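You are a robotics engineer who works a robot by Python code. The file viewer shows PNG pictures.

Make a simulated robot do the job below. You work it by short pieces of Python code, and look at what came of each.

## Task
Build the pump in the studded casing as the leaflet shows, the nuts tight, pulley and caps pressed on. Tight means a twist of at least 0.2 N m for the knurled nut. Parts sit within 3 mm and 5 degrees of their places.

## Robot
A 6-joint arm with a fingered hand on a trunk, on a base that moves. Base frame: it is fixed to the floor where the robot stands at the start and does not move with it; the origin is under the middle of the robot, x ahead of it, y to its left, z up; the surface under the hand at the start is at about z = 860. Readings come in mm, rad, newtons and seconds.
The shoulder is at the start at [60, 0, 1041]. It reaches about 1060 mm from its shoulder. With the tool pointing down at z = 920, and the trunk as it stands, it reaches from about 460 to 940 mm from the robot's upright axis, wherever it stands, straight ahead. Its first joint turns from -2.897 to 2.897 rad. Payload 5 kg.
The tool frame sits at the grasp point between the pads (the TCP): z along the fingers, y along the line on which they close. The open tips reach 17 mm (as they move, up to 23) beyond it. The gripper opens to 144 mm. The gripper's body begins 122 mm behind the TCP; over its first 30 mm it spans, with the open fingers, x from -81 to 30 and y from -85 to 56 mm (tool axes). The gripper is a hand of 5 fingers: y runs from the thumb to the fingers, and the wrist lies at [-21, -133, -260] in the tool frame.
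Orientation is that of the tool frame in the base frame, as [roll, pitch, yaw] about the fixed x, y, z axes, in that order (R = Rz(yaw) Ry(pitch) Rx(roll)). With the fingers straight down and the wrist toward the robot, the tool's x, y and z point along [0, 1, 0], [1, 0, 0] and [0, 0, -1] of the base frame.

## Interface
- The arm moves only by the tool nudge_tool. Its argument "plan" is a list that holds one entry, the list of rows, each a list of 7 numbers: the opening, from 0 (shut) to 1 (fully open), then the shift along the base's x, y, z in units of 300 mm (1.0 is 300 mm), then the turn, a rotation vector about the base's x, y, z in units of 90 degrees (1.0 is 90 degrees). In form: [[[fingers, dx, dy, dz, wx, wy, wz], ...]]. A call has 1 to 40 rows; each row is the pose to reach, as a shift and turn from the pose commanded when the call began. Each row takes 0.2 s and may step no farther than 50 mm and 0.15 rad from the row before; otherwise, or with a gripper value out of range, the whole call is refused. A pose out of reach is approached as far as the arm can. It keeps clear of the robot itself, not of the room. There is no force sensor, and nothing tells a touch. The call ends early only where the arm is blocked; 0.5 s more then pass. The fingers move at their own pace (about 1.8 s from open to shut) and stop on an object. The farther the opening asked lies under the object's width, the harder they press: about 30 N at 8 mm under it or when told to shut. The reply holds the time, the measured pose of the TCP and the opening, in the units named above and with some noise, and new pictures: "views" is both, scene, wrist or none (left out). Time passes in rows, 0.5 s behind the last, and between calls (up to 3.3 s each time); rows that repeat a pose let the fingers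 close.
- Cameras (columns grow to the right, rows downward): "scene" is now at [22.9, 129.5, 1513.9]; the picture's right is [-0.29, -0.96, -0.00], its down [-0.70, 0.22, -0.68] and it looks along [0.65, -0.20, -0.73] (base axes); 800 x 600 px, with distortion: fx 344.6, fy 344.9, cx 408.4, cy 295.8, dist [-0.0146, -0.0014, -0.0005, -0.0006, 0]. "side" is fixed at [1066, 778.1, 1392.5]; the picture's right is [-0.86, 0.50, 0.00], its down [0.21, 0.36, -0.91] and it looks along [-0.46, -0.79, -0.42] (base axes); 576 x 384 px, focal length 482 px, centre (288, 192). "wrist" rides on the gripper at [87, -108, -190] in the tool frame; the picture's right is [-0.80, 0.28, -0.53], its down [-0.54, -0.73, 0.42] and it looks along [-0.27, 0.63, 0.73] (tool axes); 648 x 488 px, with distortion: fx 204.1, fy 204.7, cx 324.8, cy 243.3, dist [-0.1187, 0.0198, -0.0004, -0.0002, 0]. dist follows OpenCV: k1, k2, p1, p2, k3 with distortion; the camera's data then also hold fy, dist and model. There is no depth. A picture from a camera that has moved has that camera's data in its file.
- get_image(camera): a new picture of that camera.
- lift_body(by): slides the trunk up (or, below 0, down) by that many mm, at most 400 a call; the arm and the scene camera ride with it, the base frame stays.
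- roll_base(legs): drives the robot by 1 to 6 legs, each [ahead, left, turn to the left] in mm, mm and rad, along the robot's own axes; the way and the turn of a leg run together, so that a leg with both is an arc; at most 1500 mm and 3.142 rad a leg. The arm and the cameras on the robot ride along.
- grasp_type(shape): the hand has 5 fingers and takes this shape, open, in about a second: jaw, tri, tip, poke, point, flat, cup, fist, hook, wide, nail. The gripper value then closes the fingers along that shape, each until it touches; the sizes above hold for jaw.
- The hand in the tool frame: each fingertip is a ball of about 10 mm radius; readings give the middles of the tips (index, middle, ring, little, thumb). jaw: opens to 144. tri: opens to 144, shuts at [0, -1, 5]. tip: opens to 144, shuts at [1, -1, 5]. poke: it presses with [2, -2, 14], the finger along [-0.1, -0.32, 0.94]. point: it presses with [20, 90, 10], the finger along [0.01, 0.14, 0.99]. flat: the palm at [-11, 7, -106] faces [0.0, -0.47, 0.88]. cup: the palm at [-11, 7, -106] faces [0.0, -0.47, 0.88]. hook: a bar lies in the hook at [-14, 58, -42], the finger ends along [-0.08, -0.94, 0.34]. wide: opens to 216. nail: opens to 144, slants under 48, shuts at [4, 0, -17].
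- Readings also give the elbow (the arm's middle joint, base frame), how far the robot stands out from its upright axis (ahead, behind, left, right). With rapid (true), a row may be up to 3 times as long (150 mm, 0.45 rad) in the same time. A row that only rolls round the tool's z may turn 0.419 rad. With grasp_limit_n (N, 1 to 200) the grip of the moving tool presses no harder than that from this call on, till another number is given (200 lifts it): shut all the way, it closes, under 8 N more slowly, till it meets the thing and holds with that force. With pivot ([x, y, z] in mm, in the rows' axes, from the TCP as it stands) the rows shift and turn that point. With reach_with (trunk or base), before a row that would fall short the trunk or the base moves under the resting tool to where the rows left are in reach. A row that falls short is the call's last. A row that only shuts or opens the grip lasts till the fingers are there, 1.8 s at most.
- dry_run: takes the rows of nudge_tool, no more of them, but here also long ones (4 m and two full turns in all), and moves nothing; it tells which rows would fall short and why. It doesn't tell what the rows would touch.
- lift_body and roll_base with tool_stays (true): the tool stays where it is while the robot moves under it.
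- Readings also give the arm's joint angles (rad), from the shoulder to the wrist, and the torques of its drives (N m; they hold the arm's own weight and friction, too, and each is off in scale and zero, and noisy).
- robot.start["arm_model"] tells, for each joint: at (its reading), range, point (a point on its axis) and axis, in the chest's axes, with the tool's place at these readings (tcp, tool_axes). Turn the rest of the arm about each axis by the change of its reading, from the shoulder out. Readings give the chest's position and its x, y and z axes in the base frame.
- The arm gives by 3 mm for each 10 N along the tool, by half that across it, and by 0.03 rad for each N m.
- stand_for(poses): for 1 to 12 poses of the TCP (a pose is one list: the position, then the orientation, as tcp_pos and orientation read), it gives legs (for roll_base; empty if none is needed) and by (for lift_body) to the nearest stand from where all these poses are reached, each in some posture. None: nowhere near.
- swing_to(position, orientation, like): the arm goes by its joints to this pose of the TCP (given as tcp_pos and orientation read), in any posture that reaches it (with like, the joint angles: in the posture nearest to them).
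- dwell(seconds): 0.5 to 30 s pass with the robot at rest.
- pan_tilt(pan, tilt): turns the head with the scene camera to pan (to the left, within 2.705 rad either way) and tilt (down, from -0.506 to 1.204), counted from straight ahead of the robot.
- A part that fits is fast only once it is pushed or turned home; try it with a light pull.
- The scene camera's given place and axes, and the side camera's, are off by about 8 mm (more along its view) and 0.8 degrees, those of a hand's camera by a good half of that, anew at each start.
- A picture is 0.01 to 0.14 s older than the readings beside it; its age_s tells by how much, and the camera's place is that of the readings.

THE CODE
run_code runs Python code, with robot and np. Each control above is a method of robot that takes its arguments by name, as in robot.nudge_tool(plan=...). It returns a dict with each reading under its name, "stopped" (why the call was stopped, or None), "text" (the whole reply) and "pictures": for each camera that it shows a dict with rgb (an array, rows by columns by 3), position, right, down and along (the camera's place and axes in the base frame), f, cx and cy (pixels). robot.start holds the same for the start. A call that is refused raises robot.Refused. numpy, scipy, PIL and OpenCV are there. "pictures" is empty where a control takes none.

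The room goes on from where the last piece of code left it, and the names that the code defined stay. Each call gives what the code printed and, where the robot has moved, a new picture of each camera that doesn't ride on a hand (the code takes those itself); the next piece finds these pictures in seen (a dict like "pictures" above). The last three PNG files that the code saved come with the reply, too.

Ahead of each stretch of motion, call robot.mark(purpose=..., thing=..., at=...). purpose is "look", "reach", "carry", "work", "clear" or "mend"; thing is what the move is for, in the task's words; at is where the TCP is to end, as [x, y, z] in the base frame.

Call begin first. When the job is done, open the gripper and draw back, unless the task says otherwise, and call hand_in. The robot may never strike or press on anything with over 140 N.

Request:
begin()

```text
The code runs in /workdir/runs/start0.
time: 0.0
tcp_pos: [249.9, -380.0, 1197.3]
orientation: [3.141, 0.0, 1.571]
finger_gap: 143.7
shape: jaw
fingertips: [[8.8, 80.7, 4.8], [-15.5, 82.2, 6.2], [-39.0, 83.2, 0.2], [-61.1, 79.8, -26.0], [0.3, -82.6, 3.1]]
joint angles: [1.429, -0.115, 0.0, 1.632, 0.052, 1.854, -2.012]
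joint torques: [-0.36, -14.18, 0.07, -15.68, 2.7, 1.1, -0.05]
elbow: [61.4, 3.3, 1397.1]
trunk travel left (down, up): [-450.0, 140.0]
robot x, y, heading: [-1.5, 2.6, -0.0]
stands out: [358.0, 319.0, 319.0, 470.0]
chest position: [-0.3, 0.5, 1040.3]
chest axes: [[1.0, 0.0, 0.0001], [0.0, 1.0, 0.0005], [-0.0001, -0.0005, 1.0]]
head pan, tilt: [-0.298, 0.819]
at 0 s; pictures: scene, side
```

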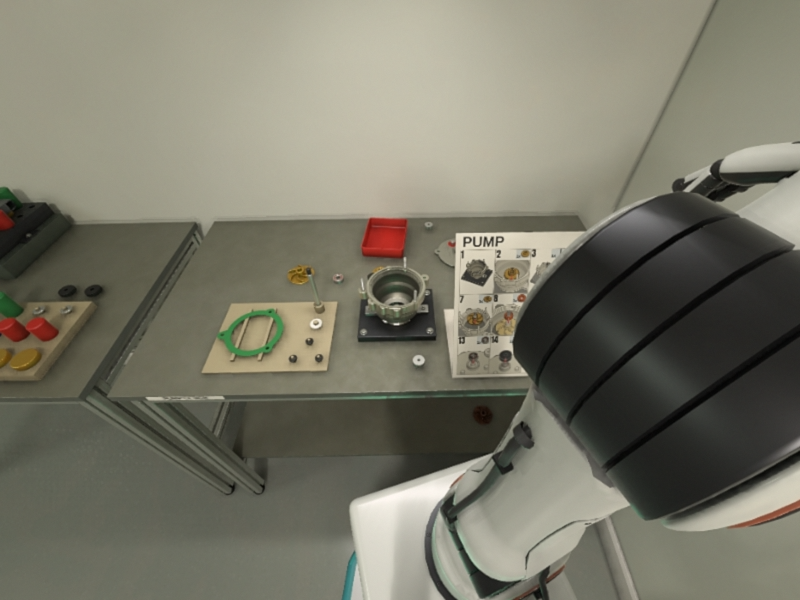

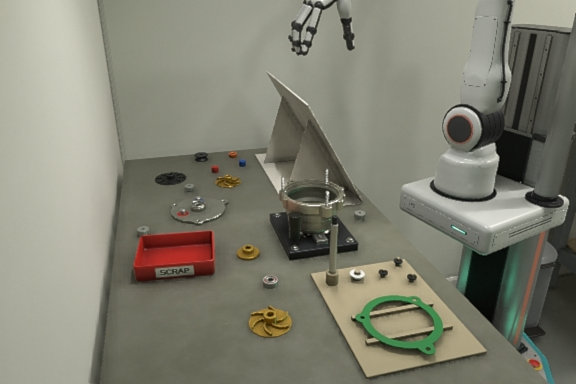

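```python
import numpy as np, cv2
from PIL import Image
print(robot.start.keys())
print(robot.start['arm_model'])
print(robot.start['text'])
for k,v in robot.start['pictures'].items():
    print(k,{a:b for a,b in v.items() if a!='rgb'})
def save(rgb,name,box=None,s=1):
    im=Image.fromarray(rgb)
    if box: im=im.crop(box)
    if s!=1: im=im.resize((int(im.width*s),int(im.height*s)),Image.BICUBIC)
    im.save(name)
r=robot.get_image(camera='wrist')
print(r['text'])
w=r['pictures']['wrist']
print({a:b for a,b in w.items() if a!='rgb'})
save(w['rgb'],'w.png',s=2)
save(robot.start['pictures']['scene']['rgb'],'s.png',(190,190,600,410),3.5)
save(robot.start['pictures']['side']['rgb'],'d.png',(100,120,500,384),3.5)
```

```text
dict_keys(['stopped', 'text', 'time', 'tcp_pos', 'orientation', 'finger_gap', 'shape', 'fingertips', 'joint angles', 'joint torques', 'elbow', 'trunk travel left (down, up)', 'robot x, y, heading', 'stands out', 'chest position', 'chest axes', 'head pan, tilt', 'pictures', 'arm_model'])
{'at': [1.42977, -0.11589, 0.0, 1.63276, 0.05166, 1.85267, -2.01271], 'range': [[-2.86234, 2.86234], [-1.46608, 2.05949], [0.0, 0.0], [0.03491, 2.56563], [-2.86234, 2.86234], [-2.86234, 2.86234], [-3.00197, 3.00197]], 'point': [[60.1, 0.4, -171.4], [60.1, 0.5, 0.2], [58.4, 12.7, 105.6], [59.9, 2.7, 356.1], [78.0, -125.0, 402.3], [117.2, -400.8, 417.5], [159.3, -400.9, 361.6]], 'axis': [[-0.0001, -0.0005, -1.0], [0.9901, 0.1405, -0.0002], [0.0, 0.0, 0.0], [0.9901, 0.1405, -0.0002], [0.1403, -0.9886, 0.0544], [0.926, -0.3706, 0.0717], [0.6017, -0.0006, -0.7987]], 'slides': [False, False, False, False, False, False, False], 'tcp': [250.5, -379.7, 157.3], 'tool_axes': [[0.0003, 1.0, -0.0005], [1.0, -0.0003, -0.0001], [-0.0001, -0.0005, -1.0]]}
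time: 0.0
tcp_pos: [249.9, -380.0, 1197.3]
orientation: [3.141, 0.0, 1.571]
finger_gap: 143.7
shape: jaw
fingertips: [[8.8, 80.7, 4.8], [-15.5, 82.2, 6.2], [-39.0, 83.2, 0.2], [-61.1, 79.8, -26.0], [0.3, -82.6, 3.1]]
joint angles: [1.429, -0.115, 0.0, 1.632, 0.052, 1.854, -2.012]
joint torques: [-0.36, -14.18, 0.07, -15.68, 2.7, 1.1, -0.05]
elbow: [61.4, 3.3, 1397.1]
trunk travel left (down, up): [-450.0, 140.0]
robot x, y, heading: [-1.5, 2.6, -0.0]
stands out: [358.0, 319.0, 319.0, 470.0]
chest position: [-0.3, 0.5, 1040.3]
chest axes: [[1.0, 0.0, 0.0001], [0.0, 1.0, 0.0005], [-0.0001, -0.0005, 1.0]]
head pan, tilt: [-0.298, 0.819]
scene {'position': array([  22.9,  129.5, 1513.9]), 'right': array([-2.943e-01, -9.557e-01, -5.000e-04]), 'down': array([-0.6974,  0.2151, -0.6837]), 'along': array([ 0.6535, -0.2008, -0.7298]), 'f': 344.6, 'cx': 408.4, 'cy': 295.8, 'fy': 344.9, 'dist': array([-0.0146, -0.0014, -0.0005, -0.0006,  0.    ]), 'model': 'radial', 'age_s': 0.042}
wrist {'position': array([ 142.6, -293.7, 1387.6]), 'right': array([ 0.2843, -0.7963,  0.5339]), 'down': array([-0.7256, -0.5427, -0.4231]), 'along': array([ 0.6267, -0.2671, -0.7321]), 'f': 204.1, 'cx': 324.8, 'cy': 243.3, 'fy': 204.7, 'dist': array([-0.1187,  0.0198, -0.0004, -0.0002,  0.    ]), 'model': 'radial', 'age_s': 0.038}
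side {'position': array([1066. ,  778.1, 1392.5]), 'right': array([-0.8646,  0.5024,  0.    ]), 'down': array([ 0.209 ,  0.3597, -0.9094]), 'along': array([-0.4569, -0.7863, -0.416 ]), 'f': 482.2, 'cx': 288.0, 'cy': 192.0, 'age_s': 0.106}
taken
{'position': array([ 142.6, -293.7, 1387.6]), 'right': array([ 0.2843, -0.7963,  0.5339]), 'down': array([-0.7256, -0.5427, -0.4231]), 'along': array([ 0.6267, -0.2671, -0.7321]), 'f': 204.1, 'cx': 324.8, 'cy': 243.3, 'fy': 204.7, 'dist': array([-0.1187,  0.0198, -0.0004, -0.0002,  0.    ]), 'model': 'radial', 'age_s': 0.038}
at 0 s; pictures: w.png, s.png, d.png
```

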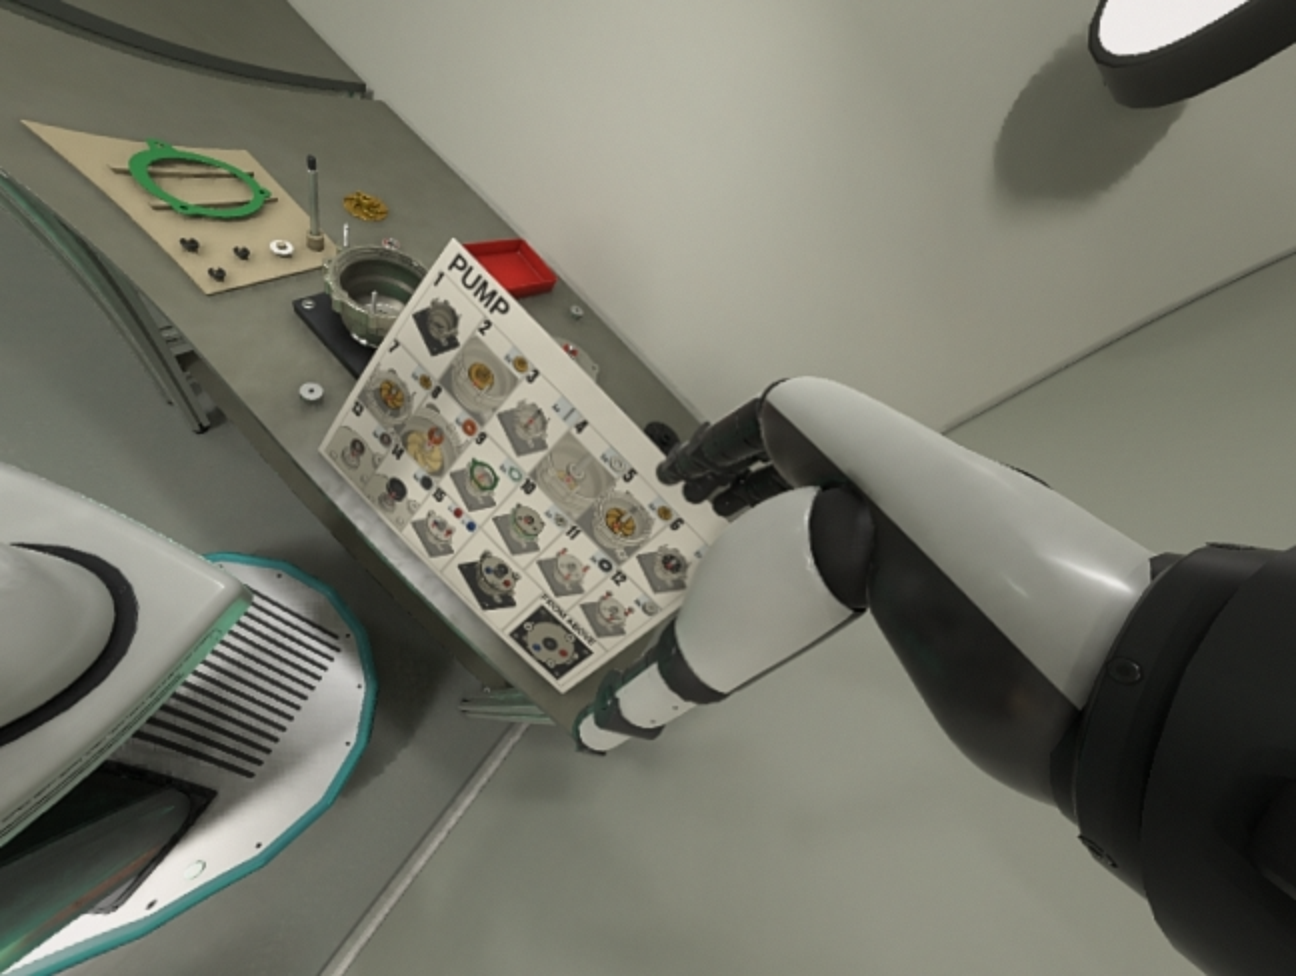

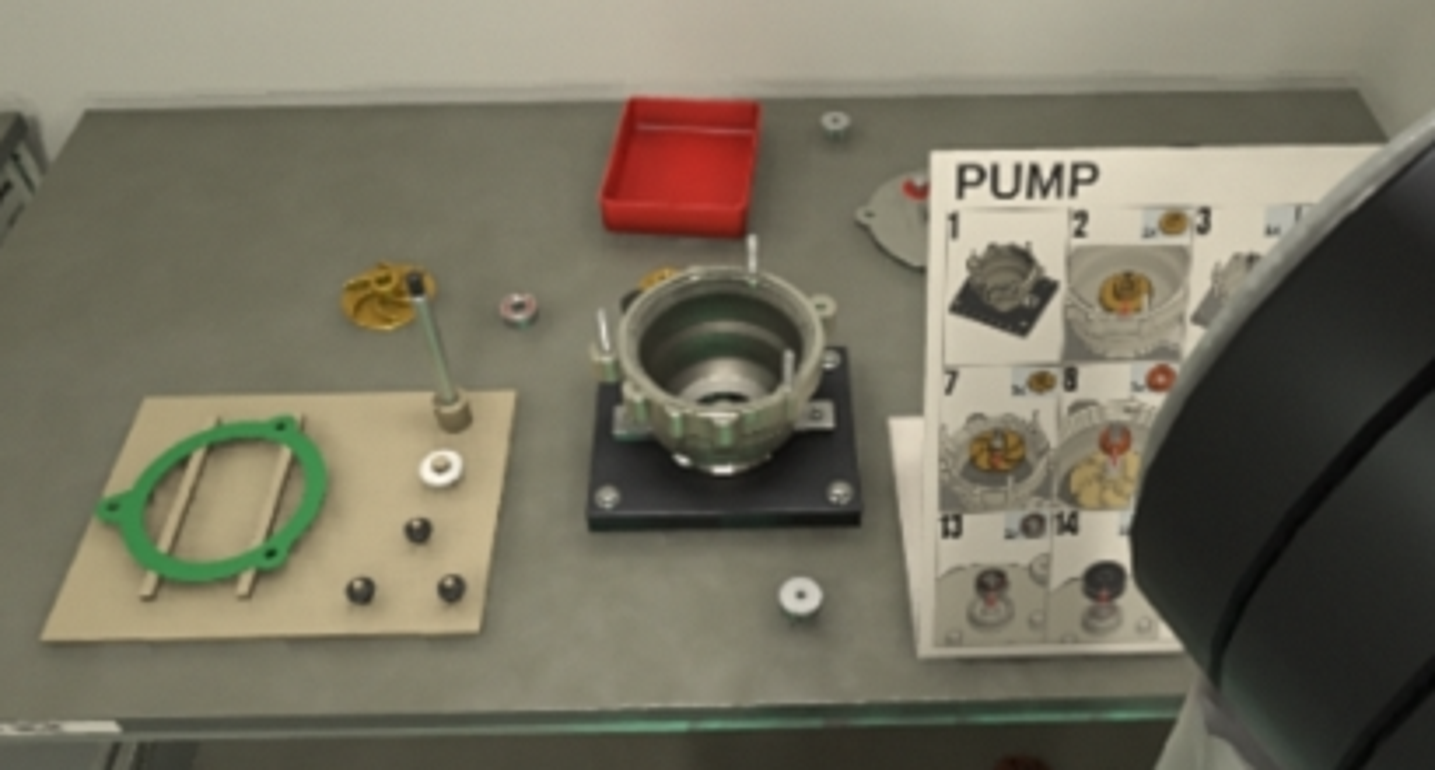

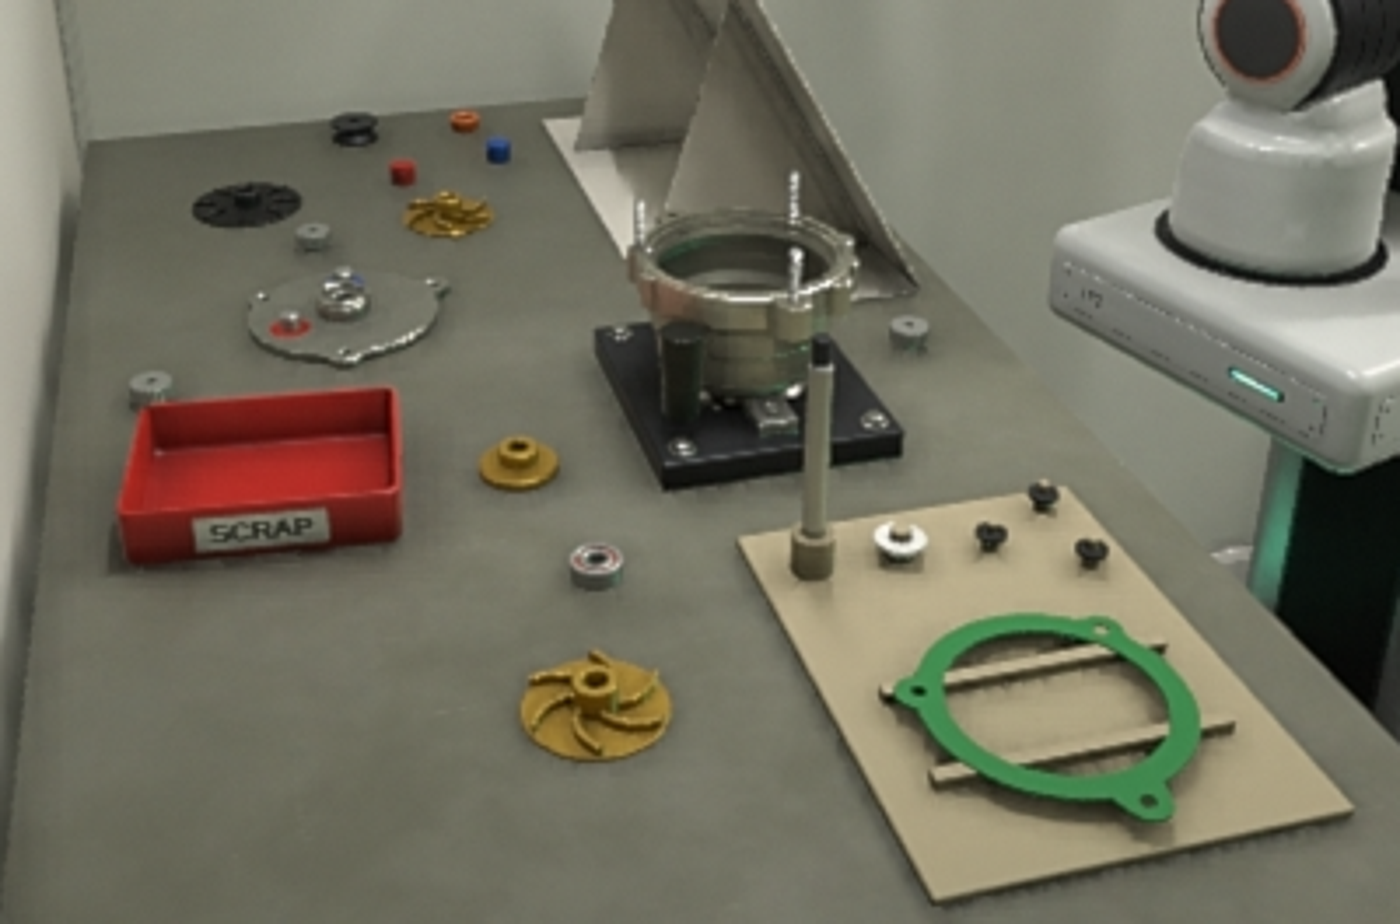

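```python
from scipy.spatial.transform import Rotation as Rot
from scipy.optimize import least_squares
def shot(cam,n=4):
    ps=[robot.get_image(camera=cam)['pictures'][cam] for i in range(n)]
    p=dict(ps[-1]); p['rgb']=np.mean([q['rgb'].astype(float) for q in ps],0).round().astype(np.uint8)
    for k in ['position','right','down','along']: p[k]=np.mean([q[k] for q in ps],0)
    return p
def Kd(c):
    return np.array([[c['f'],0,c['cx']],[0,c.get('fy',c['f']),c['cy']],[0,0,1.]]), np.array(c.get('dist',np.zeros(5)),float)
def Rc(c): return np.array([c['right'],c['down'],c['along']])
def proj(c,P):
    P=np.asarray(P,float); sh=P.shape[:-1]
    X=(P.reshape(-1,3)-c['position'])@Rc(c).T
    K,d=Kd(c); x=X[:,0]/X[:,2]; y=X[:,1]/X[:,2]; r2=x*x+y*y
    k=1+d[0]*r2+d[1]*r2*r2+d[4]*r2**3
    xd=x*k+2*d[2]*x*y+d[3]*(r2+2*x*x); yd=y*k+d[2]*(r2+2*y*y)+2*d[3]*x*y
    return np.stack([K[0,0]*xd+K[0,2],K[1,1]*yd+K[1,2]],-1).reshape(sh+(2,))
def ray(c,uv):
    K,d=Kd(c)
    p=cv2.undistortPointsIter(np.array(uv,float).reshape(1,1,2),K,d,None,None,(3,100,1e-9))[0,0]
    v=np.array([p[0],p[1],1])@Rc(c); return v/np.linalg.norm(v)
def onz(c,uv,z):
    v=ray(c,uv); return c['position']+v*(z-c['position'][2])/v[2]
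def tri(obs):
    A=np.zeros((3,3));b=np.zeros(3)
    for c,uv in obs:
        v=ray(c,uv);M=np.eye(3)-np.outer(v,v);A+=M;b+=M@c['position']
    P=np.linalg.solve(A,b)
    return P,[np.round(proj(c,P)-uv,1) for c,uv in obs]
def rect(c,O,U,V,W,H):
    u,v=np.meshgrid((np.arange(W)+.5)/W,(np.arange(H)+.5)/H)
    P=np.array(O)+u[...,None]*np.array(U)+v[...,None]*np.array(V)
    m=proj(c,P).astype(np.float32)
    return cv2.remap(c['rgb'],m[...,0],m[...,1],cv2.INTER_CUBIC)
np.set_printoptions(precision=2,suppress=True,linewidth=150)
W0=shot('wrist',8);S0=shot('scene',8);D0=shot('side',8)
TL=tri([(W0,(227,119)),(S0,(455.7,233))]);BL=tri([(W0,(159.5,225)),(S0,(454,374))]);print(TL,BL)
print(onz(W0,(281,345.5),BL[0][2]))
TL=TL[0];BL=BL[0];BR=onz(W0,(281,345.5),BL[2])
Image.fromarray(rect(W0,TL,BR-BL,BL-TL,1600,1100)).save('l.png')
save(S0['rgb'],'s.png',(445,225,595,385),8)
```

```text
(array([ 497.44, -109.62, 1120.78]), [array([ 1.1, -1.7]), array([0.2, 2.1])]) (array([348.83, -73.95, 868.2 ]), [array([ 1.2, -2.3]), array([1.3, 2.7])])
[ 233.61 -473.79  868.2 ]
at 0 s; pictures: l.png, s.png
```

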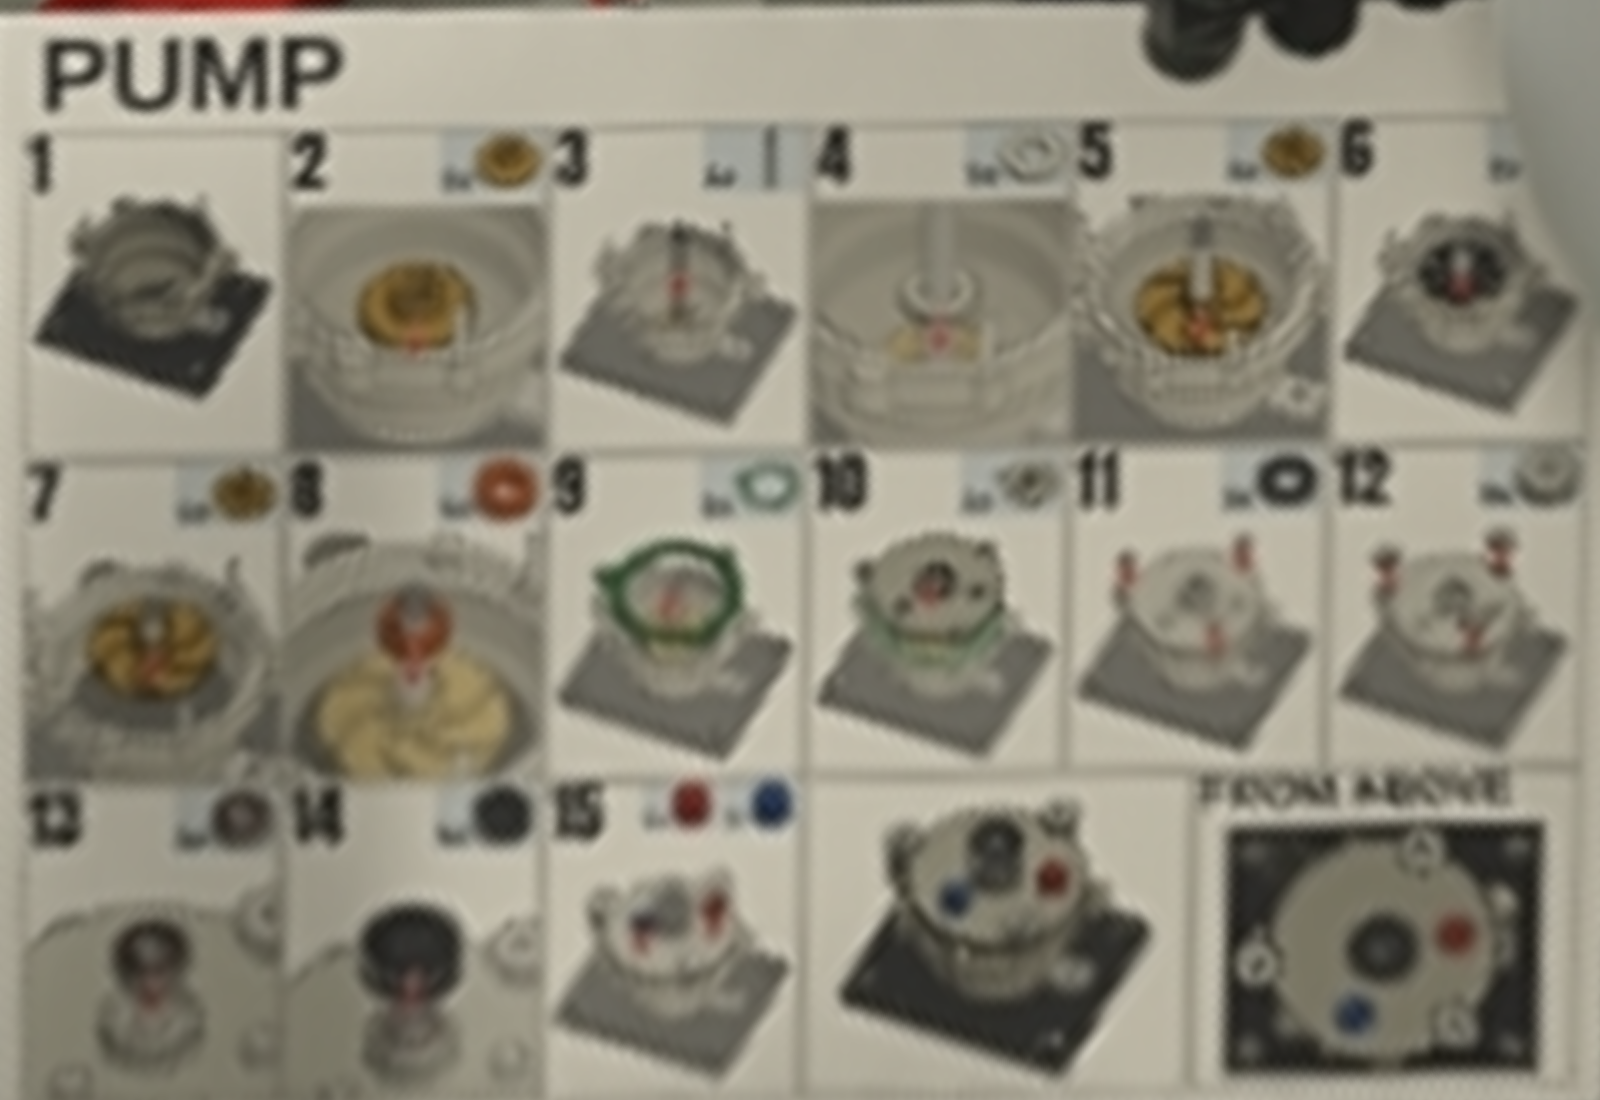

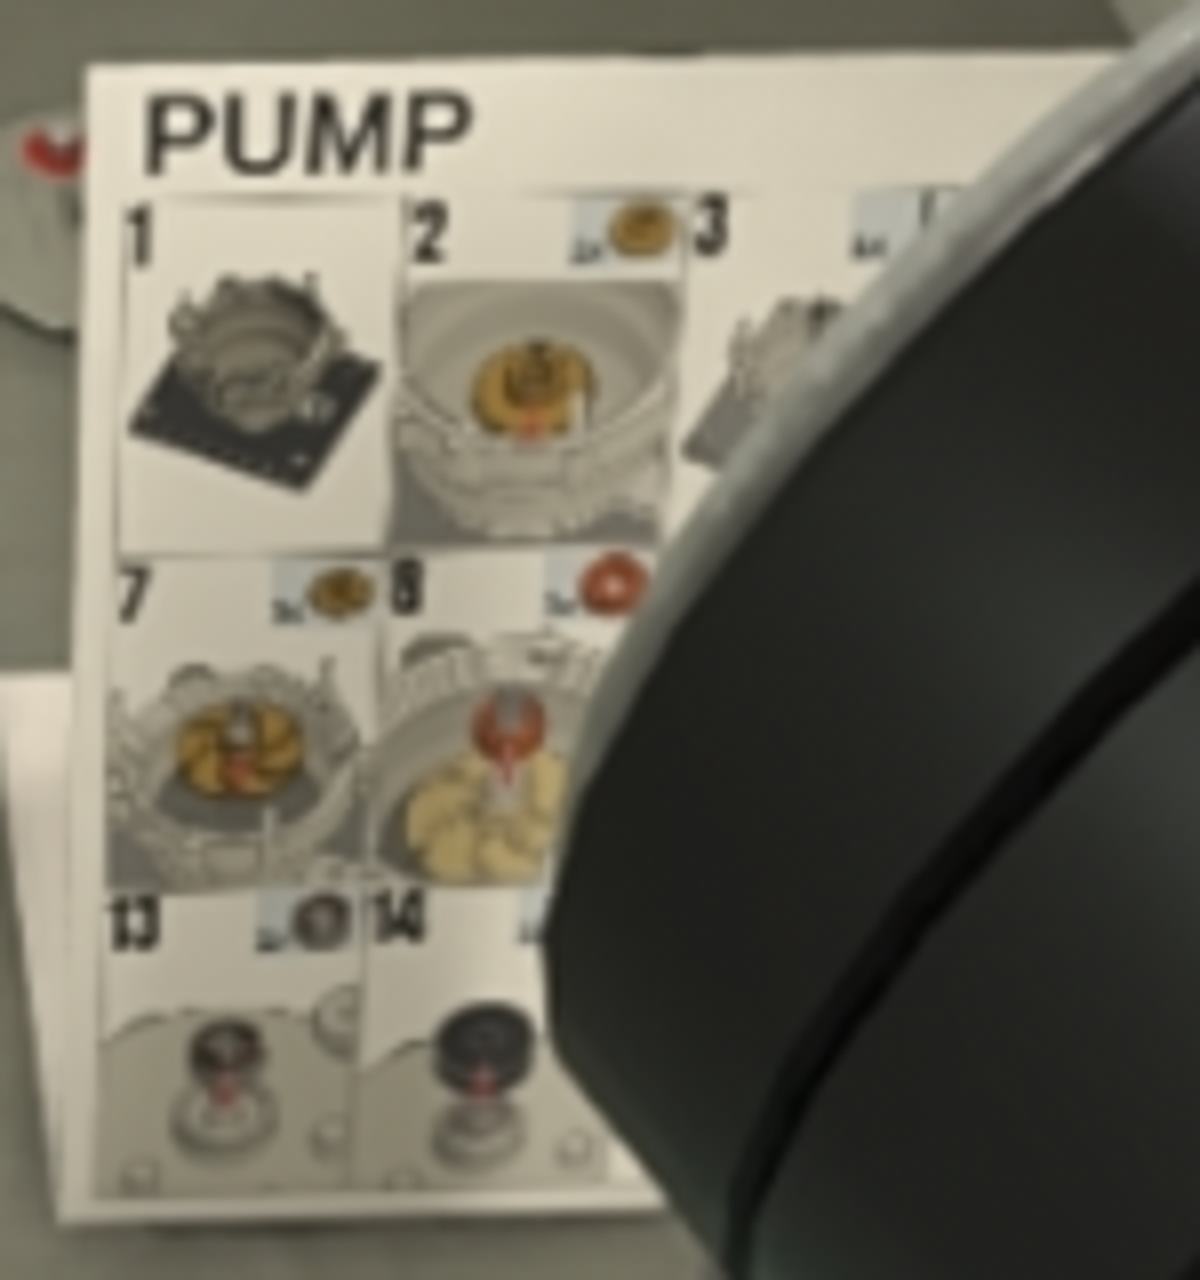

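```python
def zoom(c,box,s,name,grid=10,pts=None,gain=1.0):
    x0,y0,x1,y1=box
    rgb=c['rgb'] if isinstance(c,dict) else c
    M=np.array([[s,0,-x0*s],[0,s,-y0*s]],float)
    im=cv2.warpAffine(rgb,M,(int((x1-x0)*s),int((y1-y0)*s)),flags=cv2.INTER_CUBIC)
    if gain!=1.0: im=(255*(im/255.)**(1/gain)).astype(np.uint8)
    im=np.ascontiguousarray(im)
    if grid:
        for x in range(int(np.ceil(x0/grid)*grid),int(x1),grid):
            X=int((x-x0)*s); cv2.line(im,(X,0),(X,8),(255,255,0),1); cv2.putText(im,str(x),(X+2,20),0,0.4,(255,255,0),1)
        for y in range(int(np.ceil(y0/grid)*grid),int(y1),grid):
            Y=int((y-y0)*s); cv2.line(im,(0,Y),(8,Y),(255,255,0),1); cv2.putText(im,str(y),(10,Y+4),0,0.4,(255,255,0),1)
    if pts is not None:
        for p in np.array(pts).reshape(-1,2):
            if np.all(np.isfinite(p)) and np.abs(p).max()<5000: cv2.circle(im,(int(round((p[0]-x0)*s)),int(round((p[1]-y0)*s))),1,(255,0,255),-1)
    if name: Image.fromarray(im).save(name)
    return im
zoom(D0,(120,135,380,290),6,'d1.png')
zoom(D0,(230,230,500,384),6,'d2.png')
zoom(S0,(195,210,475,390),6,'s1.png');
```

```text
at 0 s; pictures: d1.png, d2.png, s1.png
```

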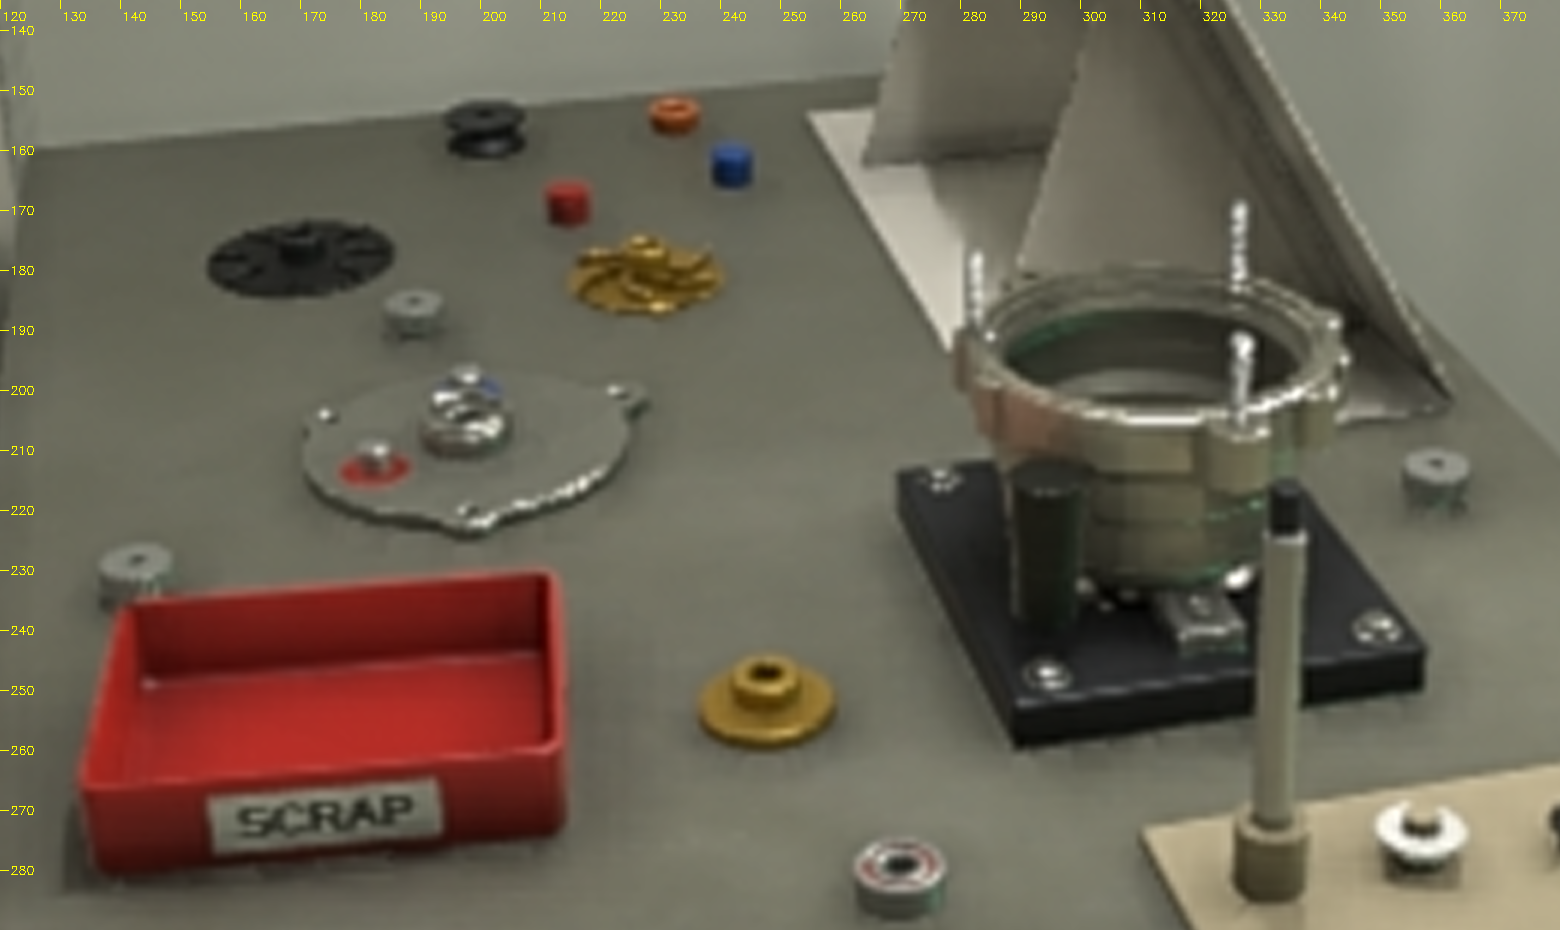

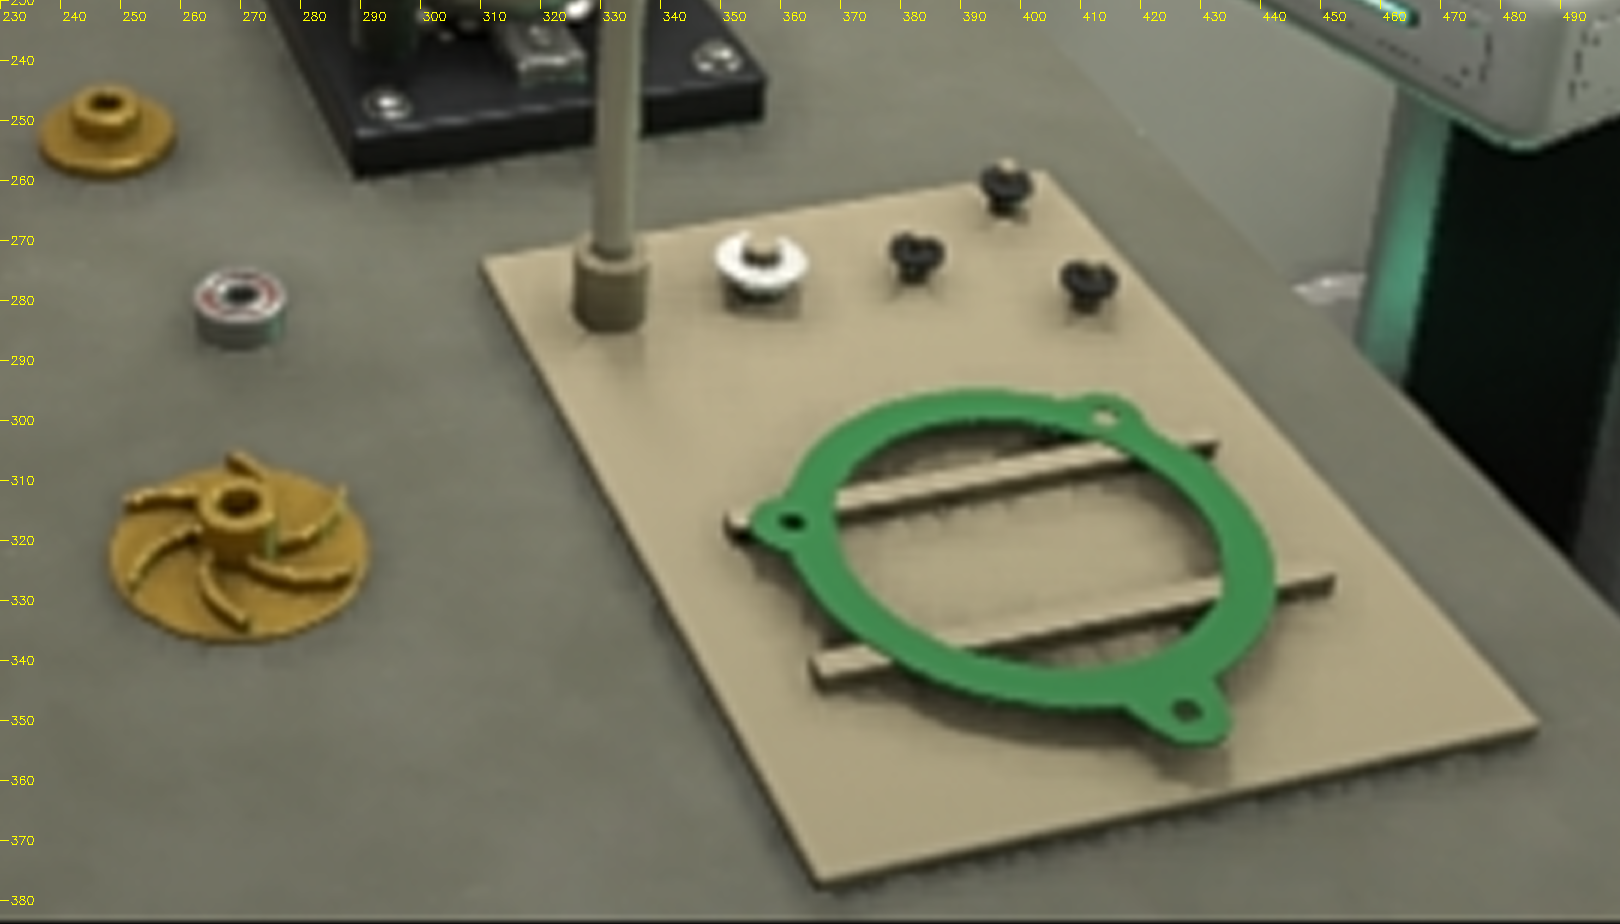

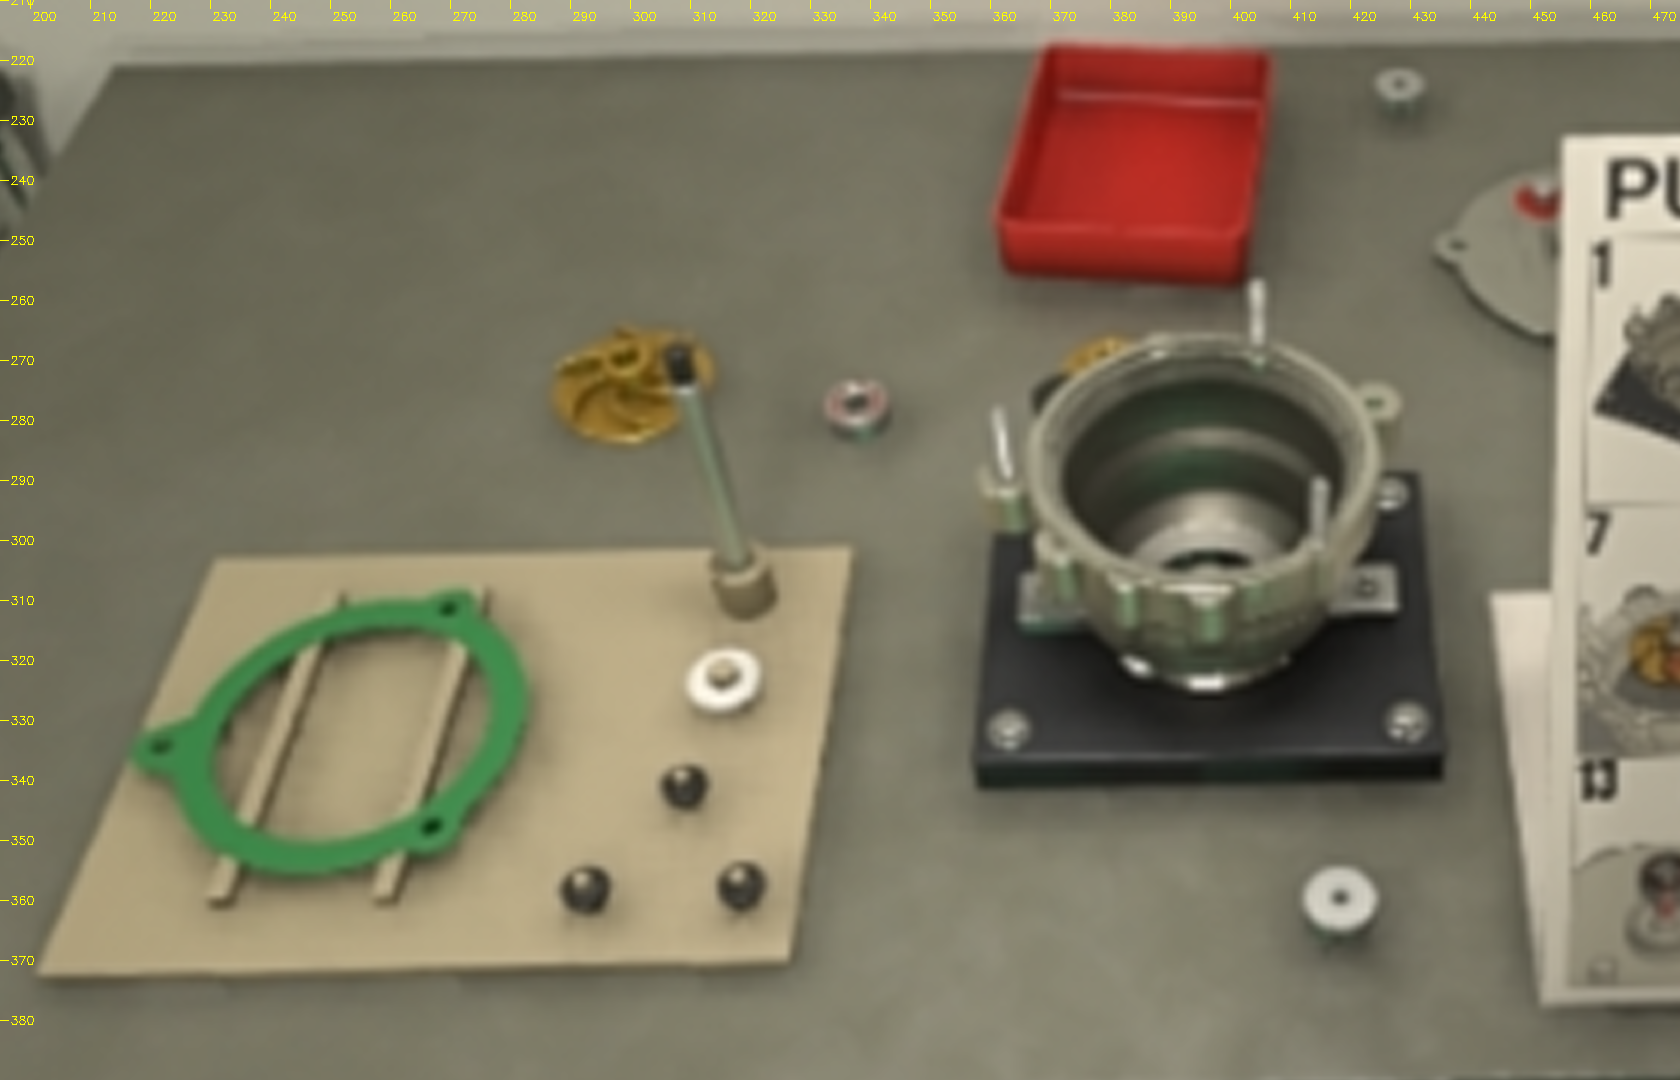

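```python
zoom(W0,(0,50,180,170),9,'w1.png')
zoom(W0,(135,90,315,230),8,'w2.png');
zoom(D0,(240,50,400,230),6,'d1.png');
```

```text
at 0 s; pictures: w1.png, w2.png, d1.png
```

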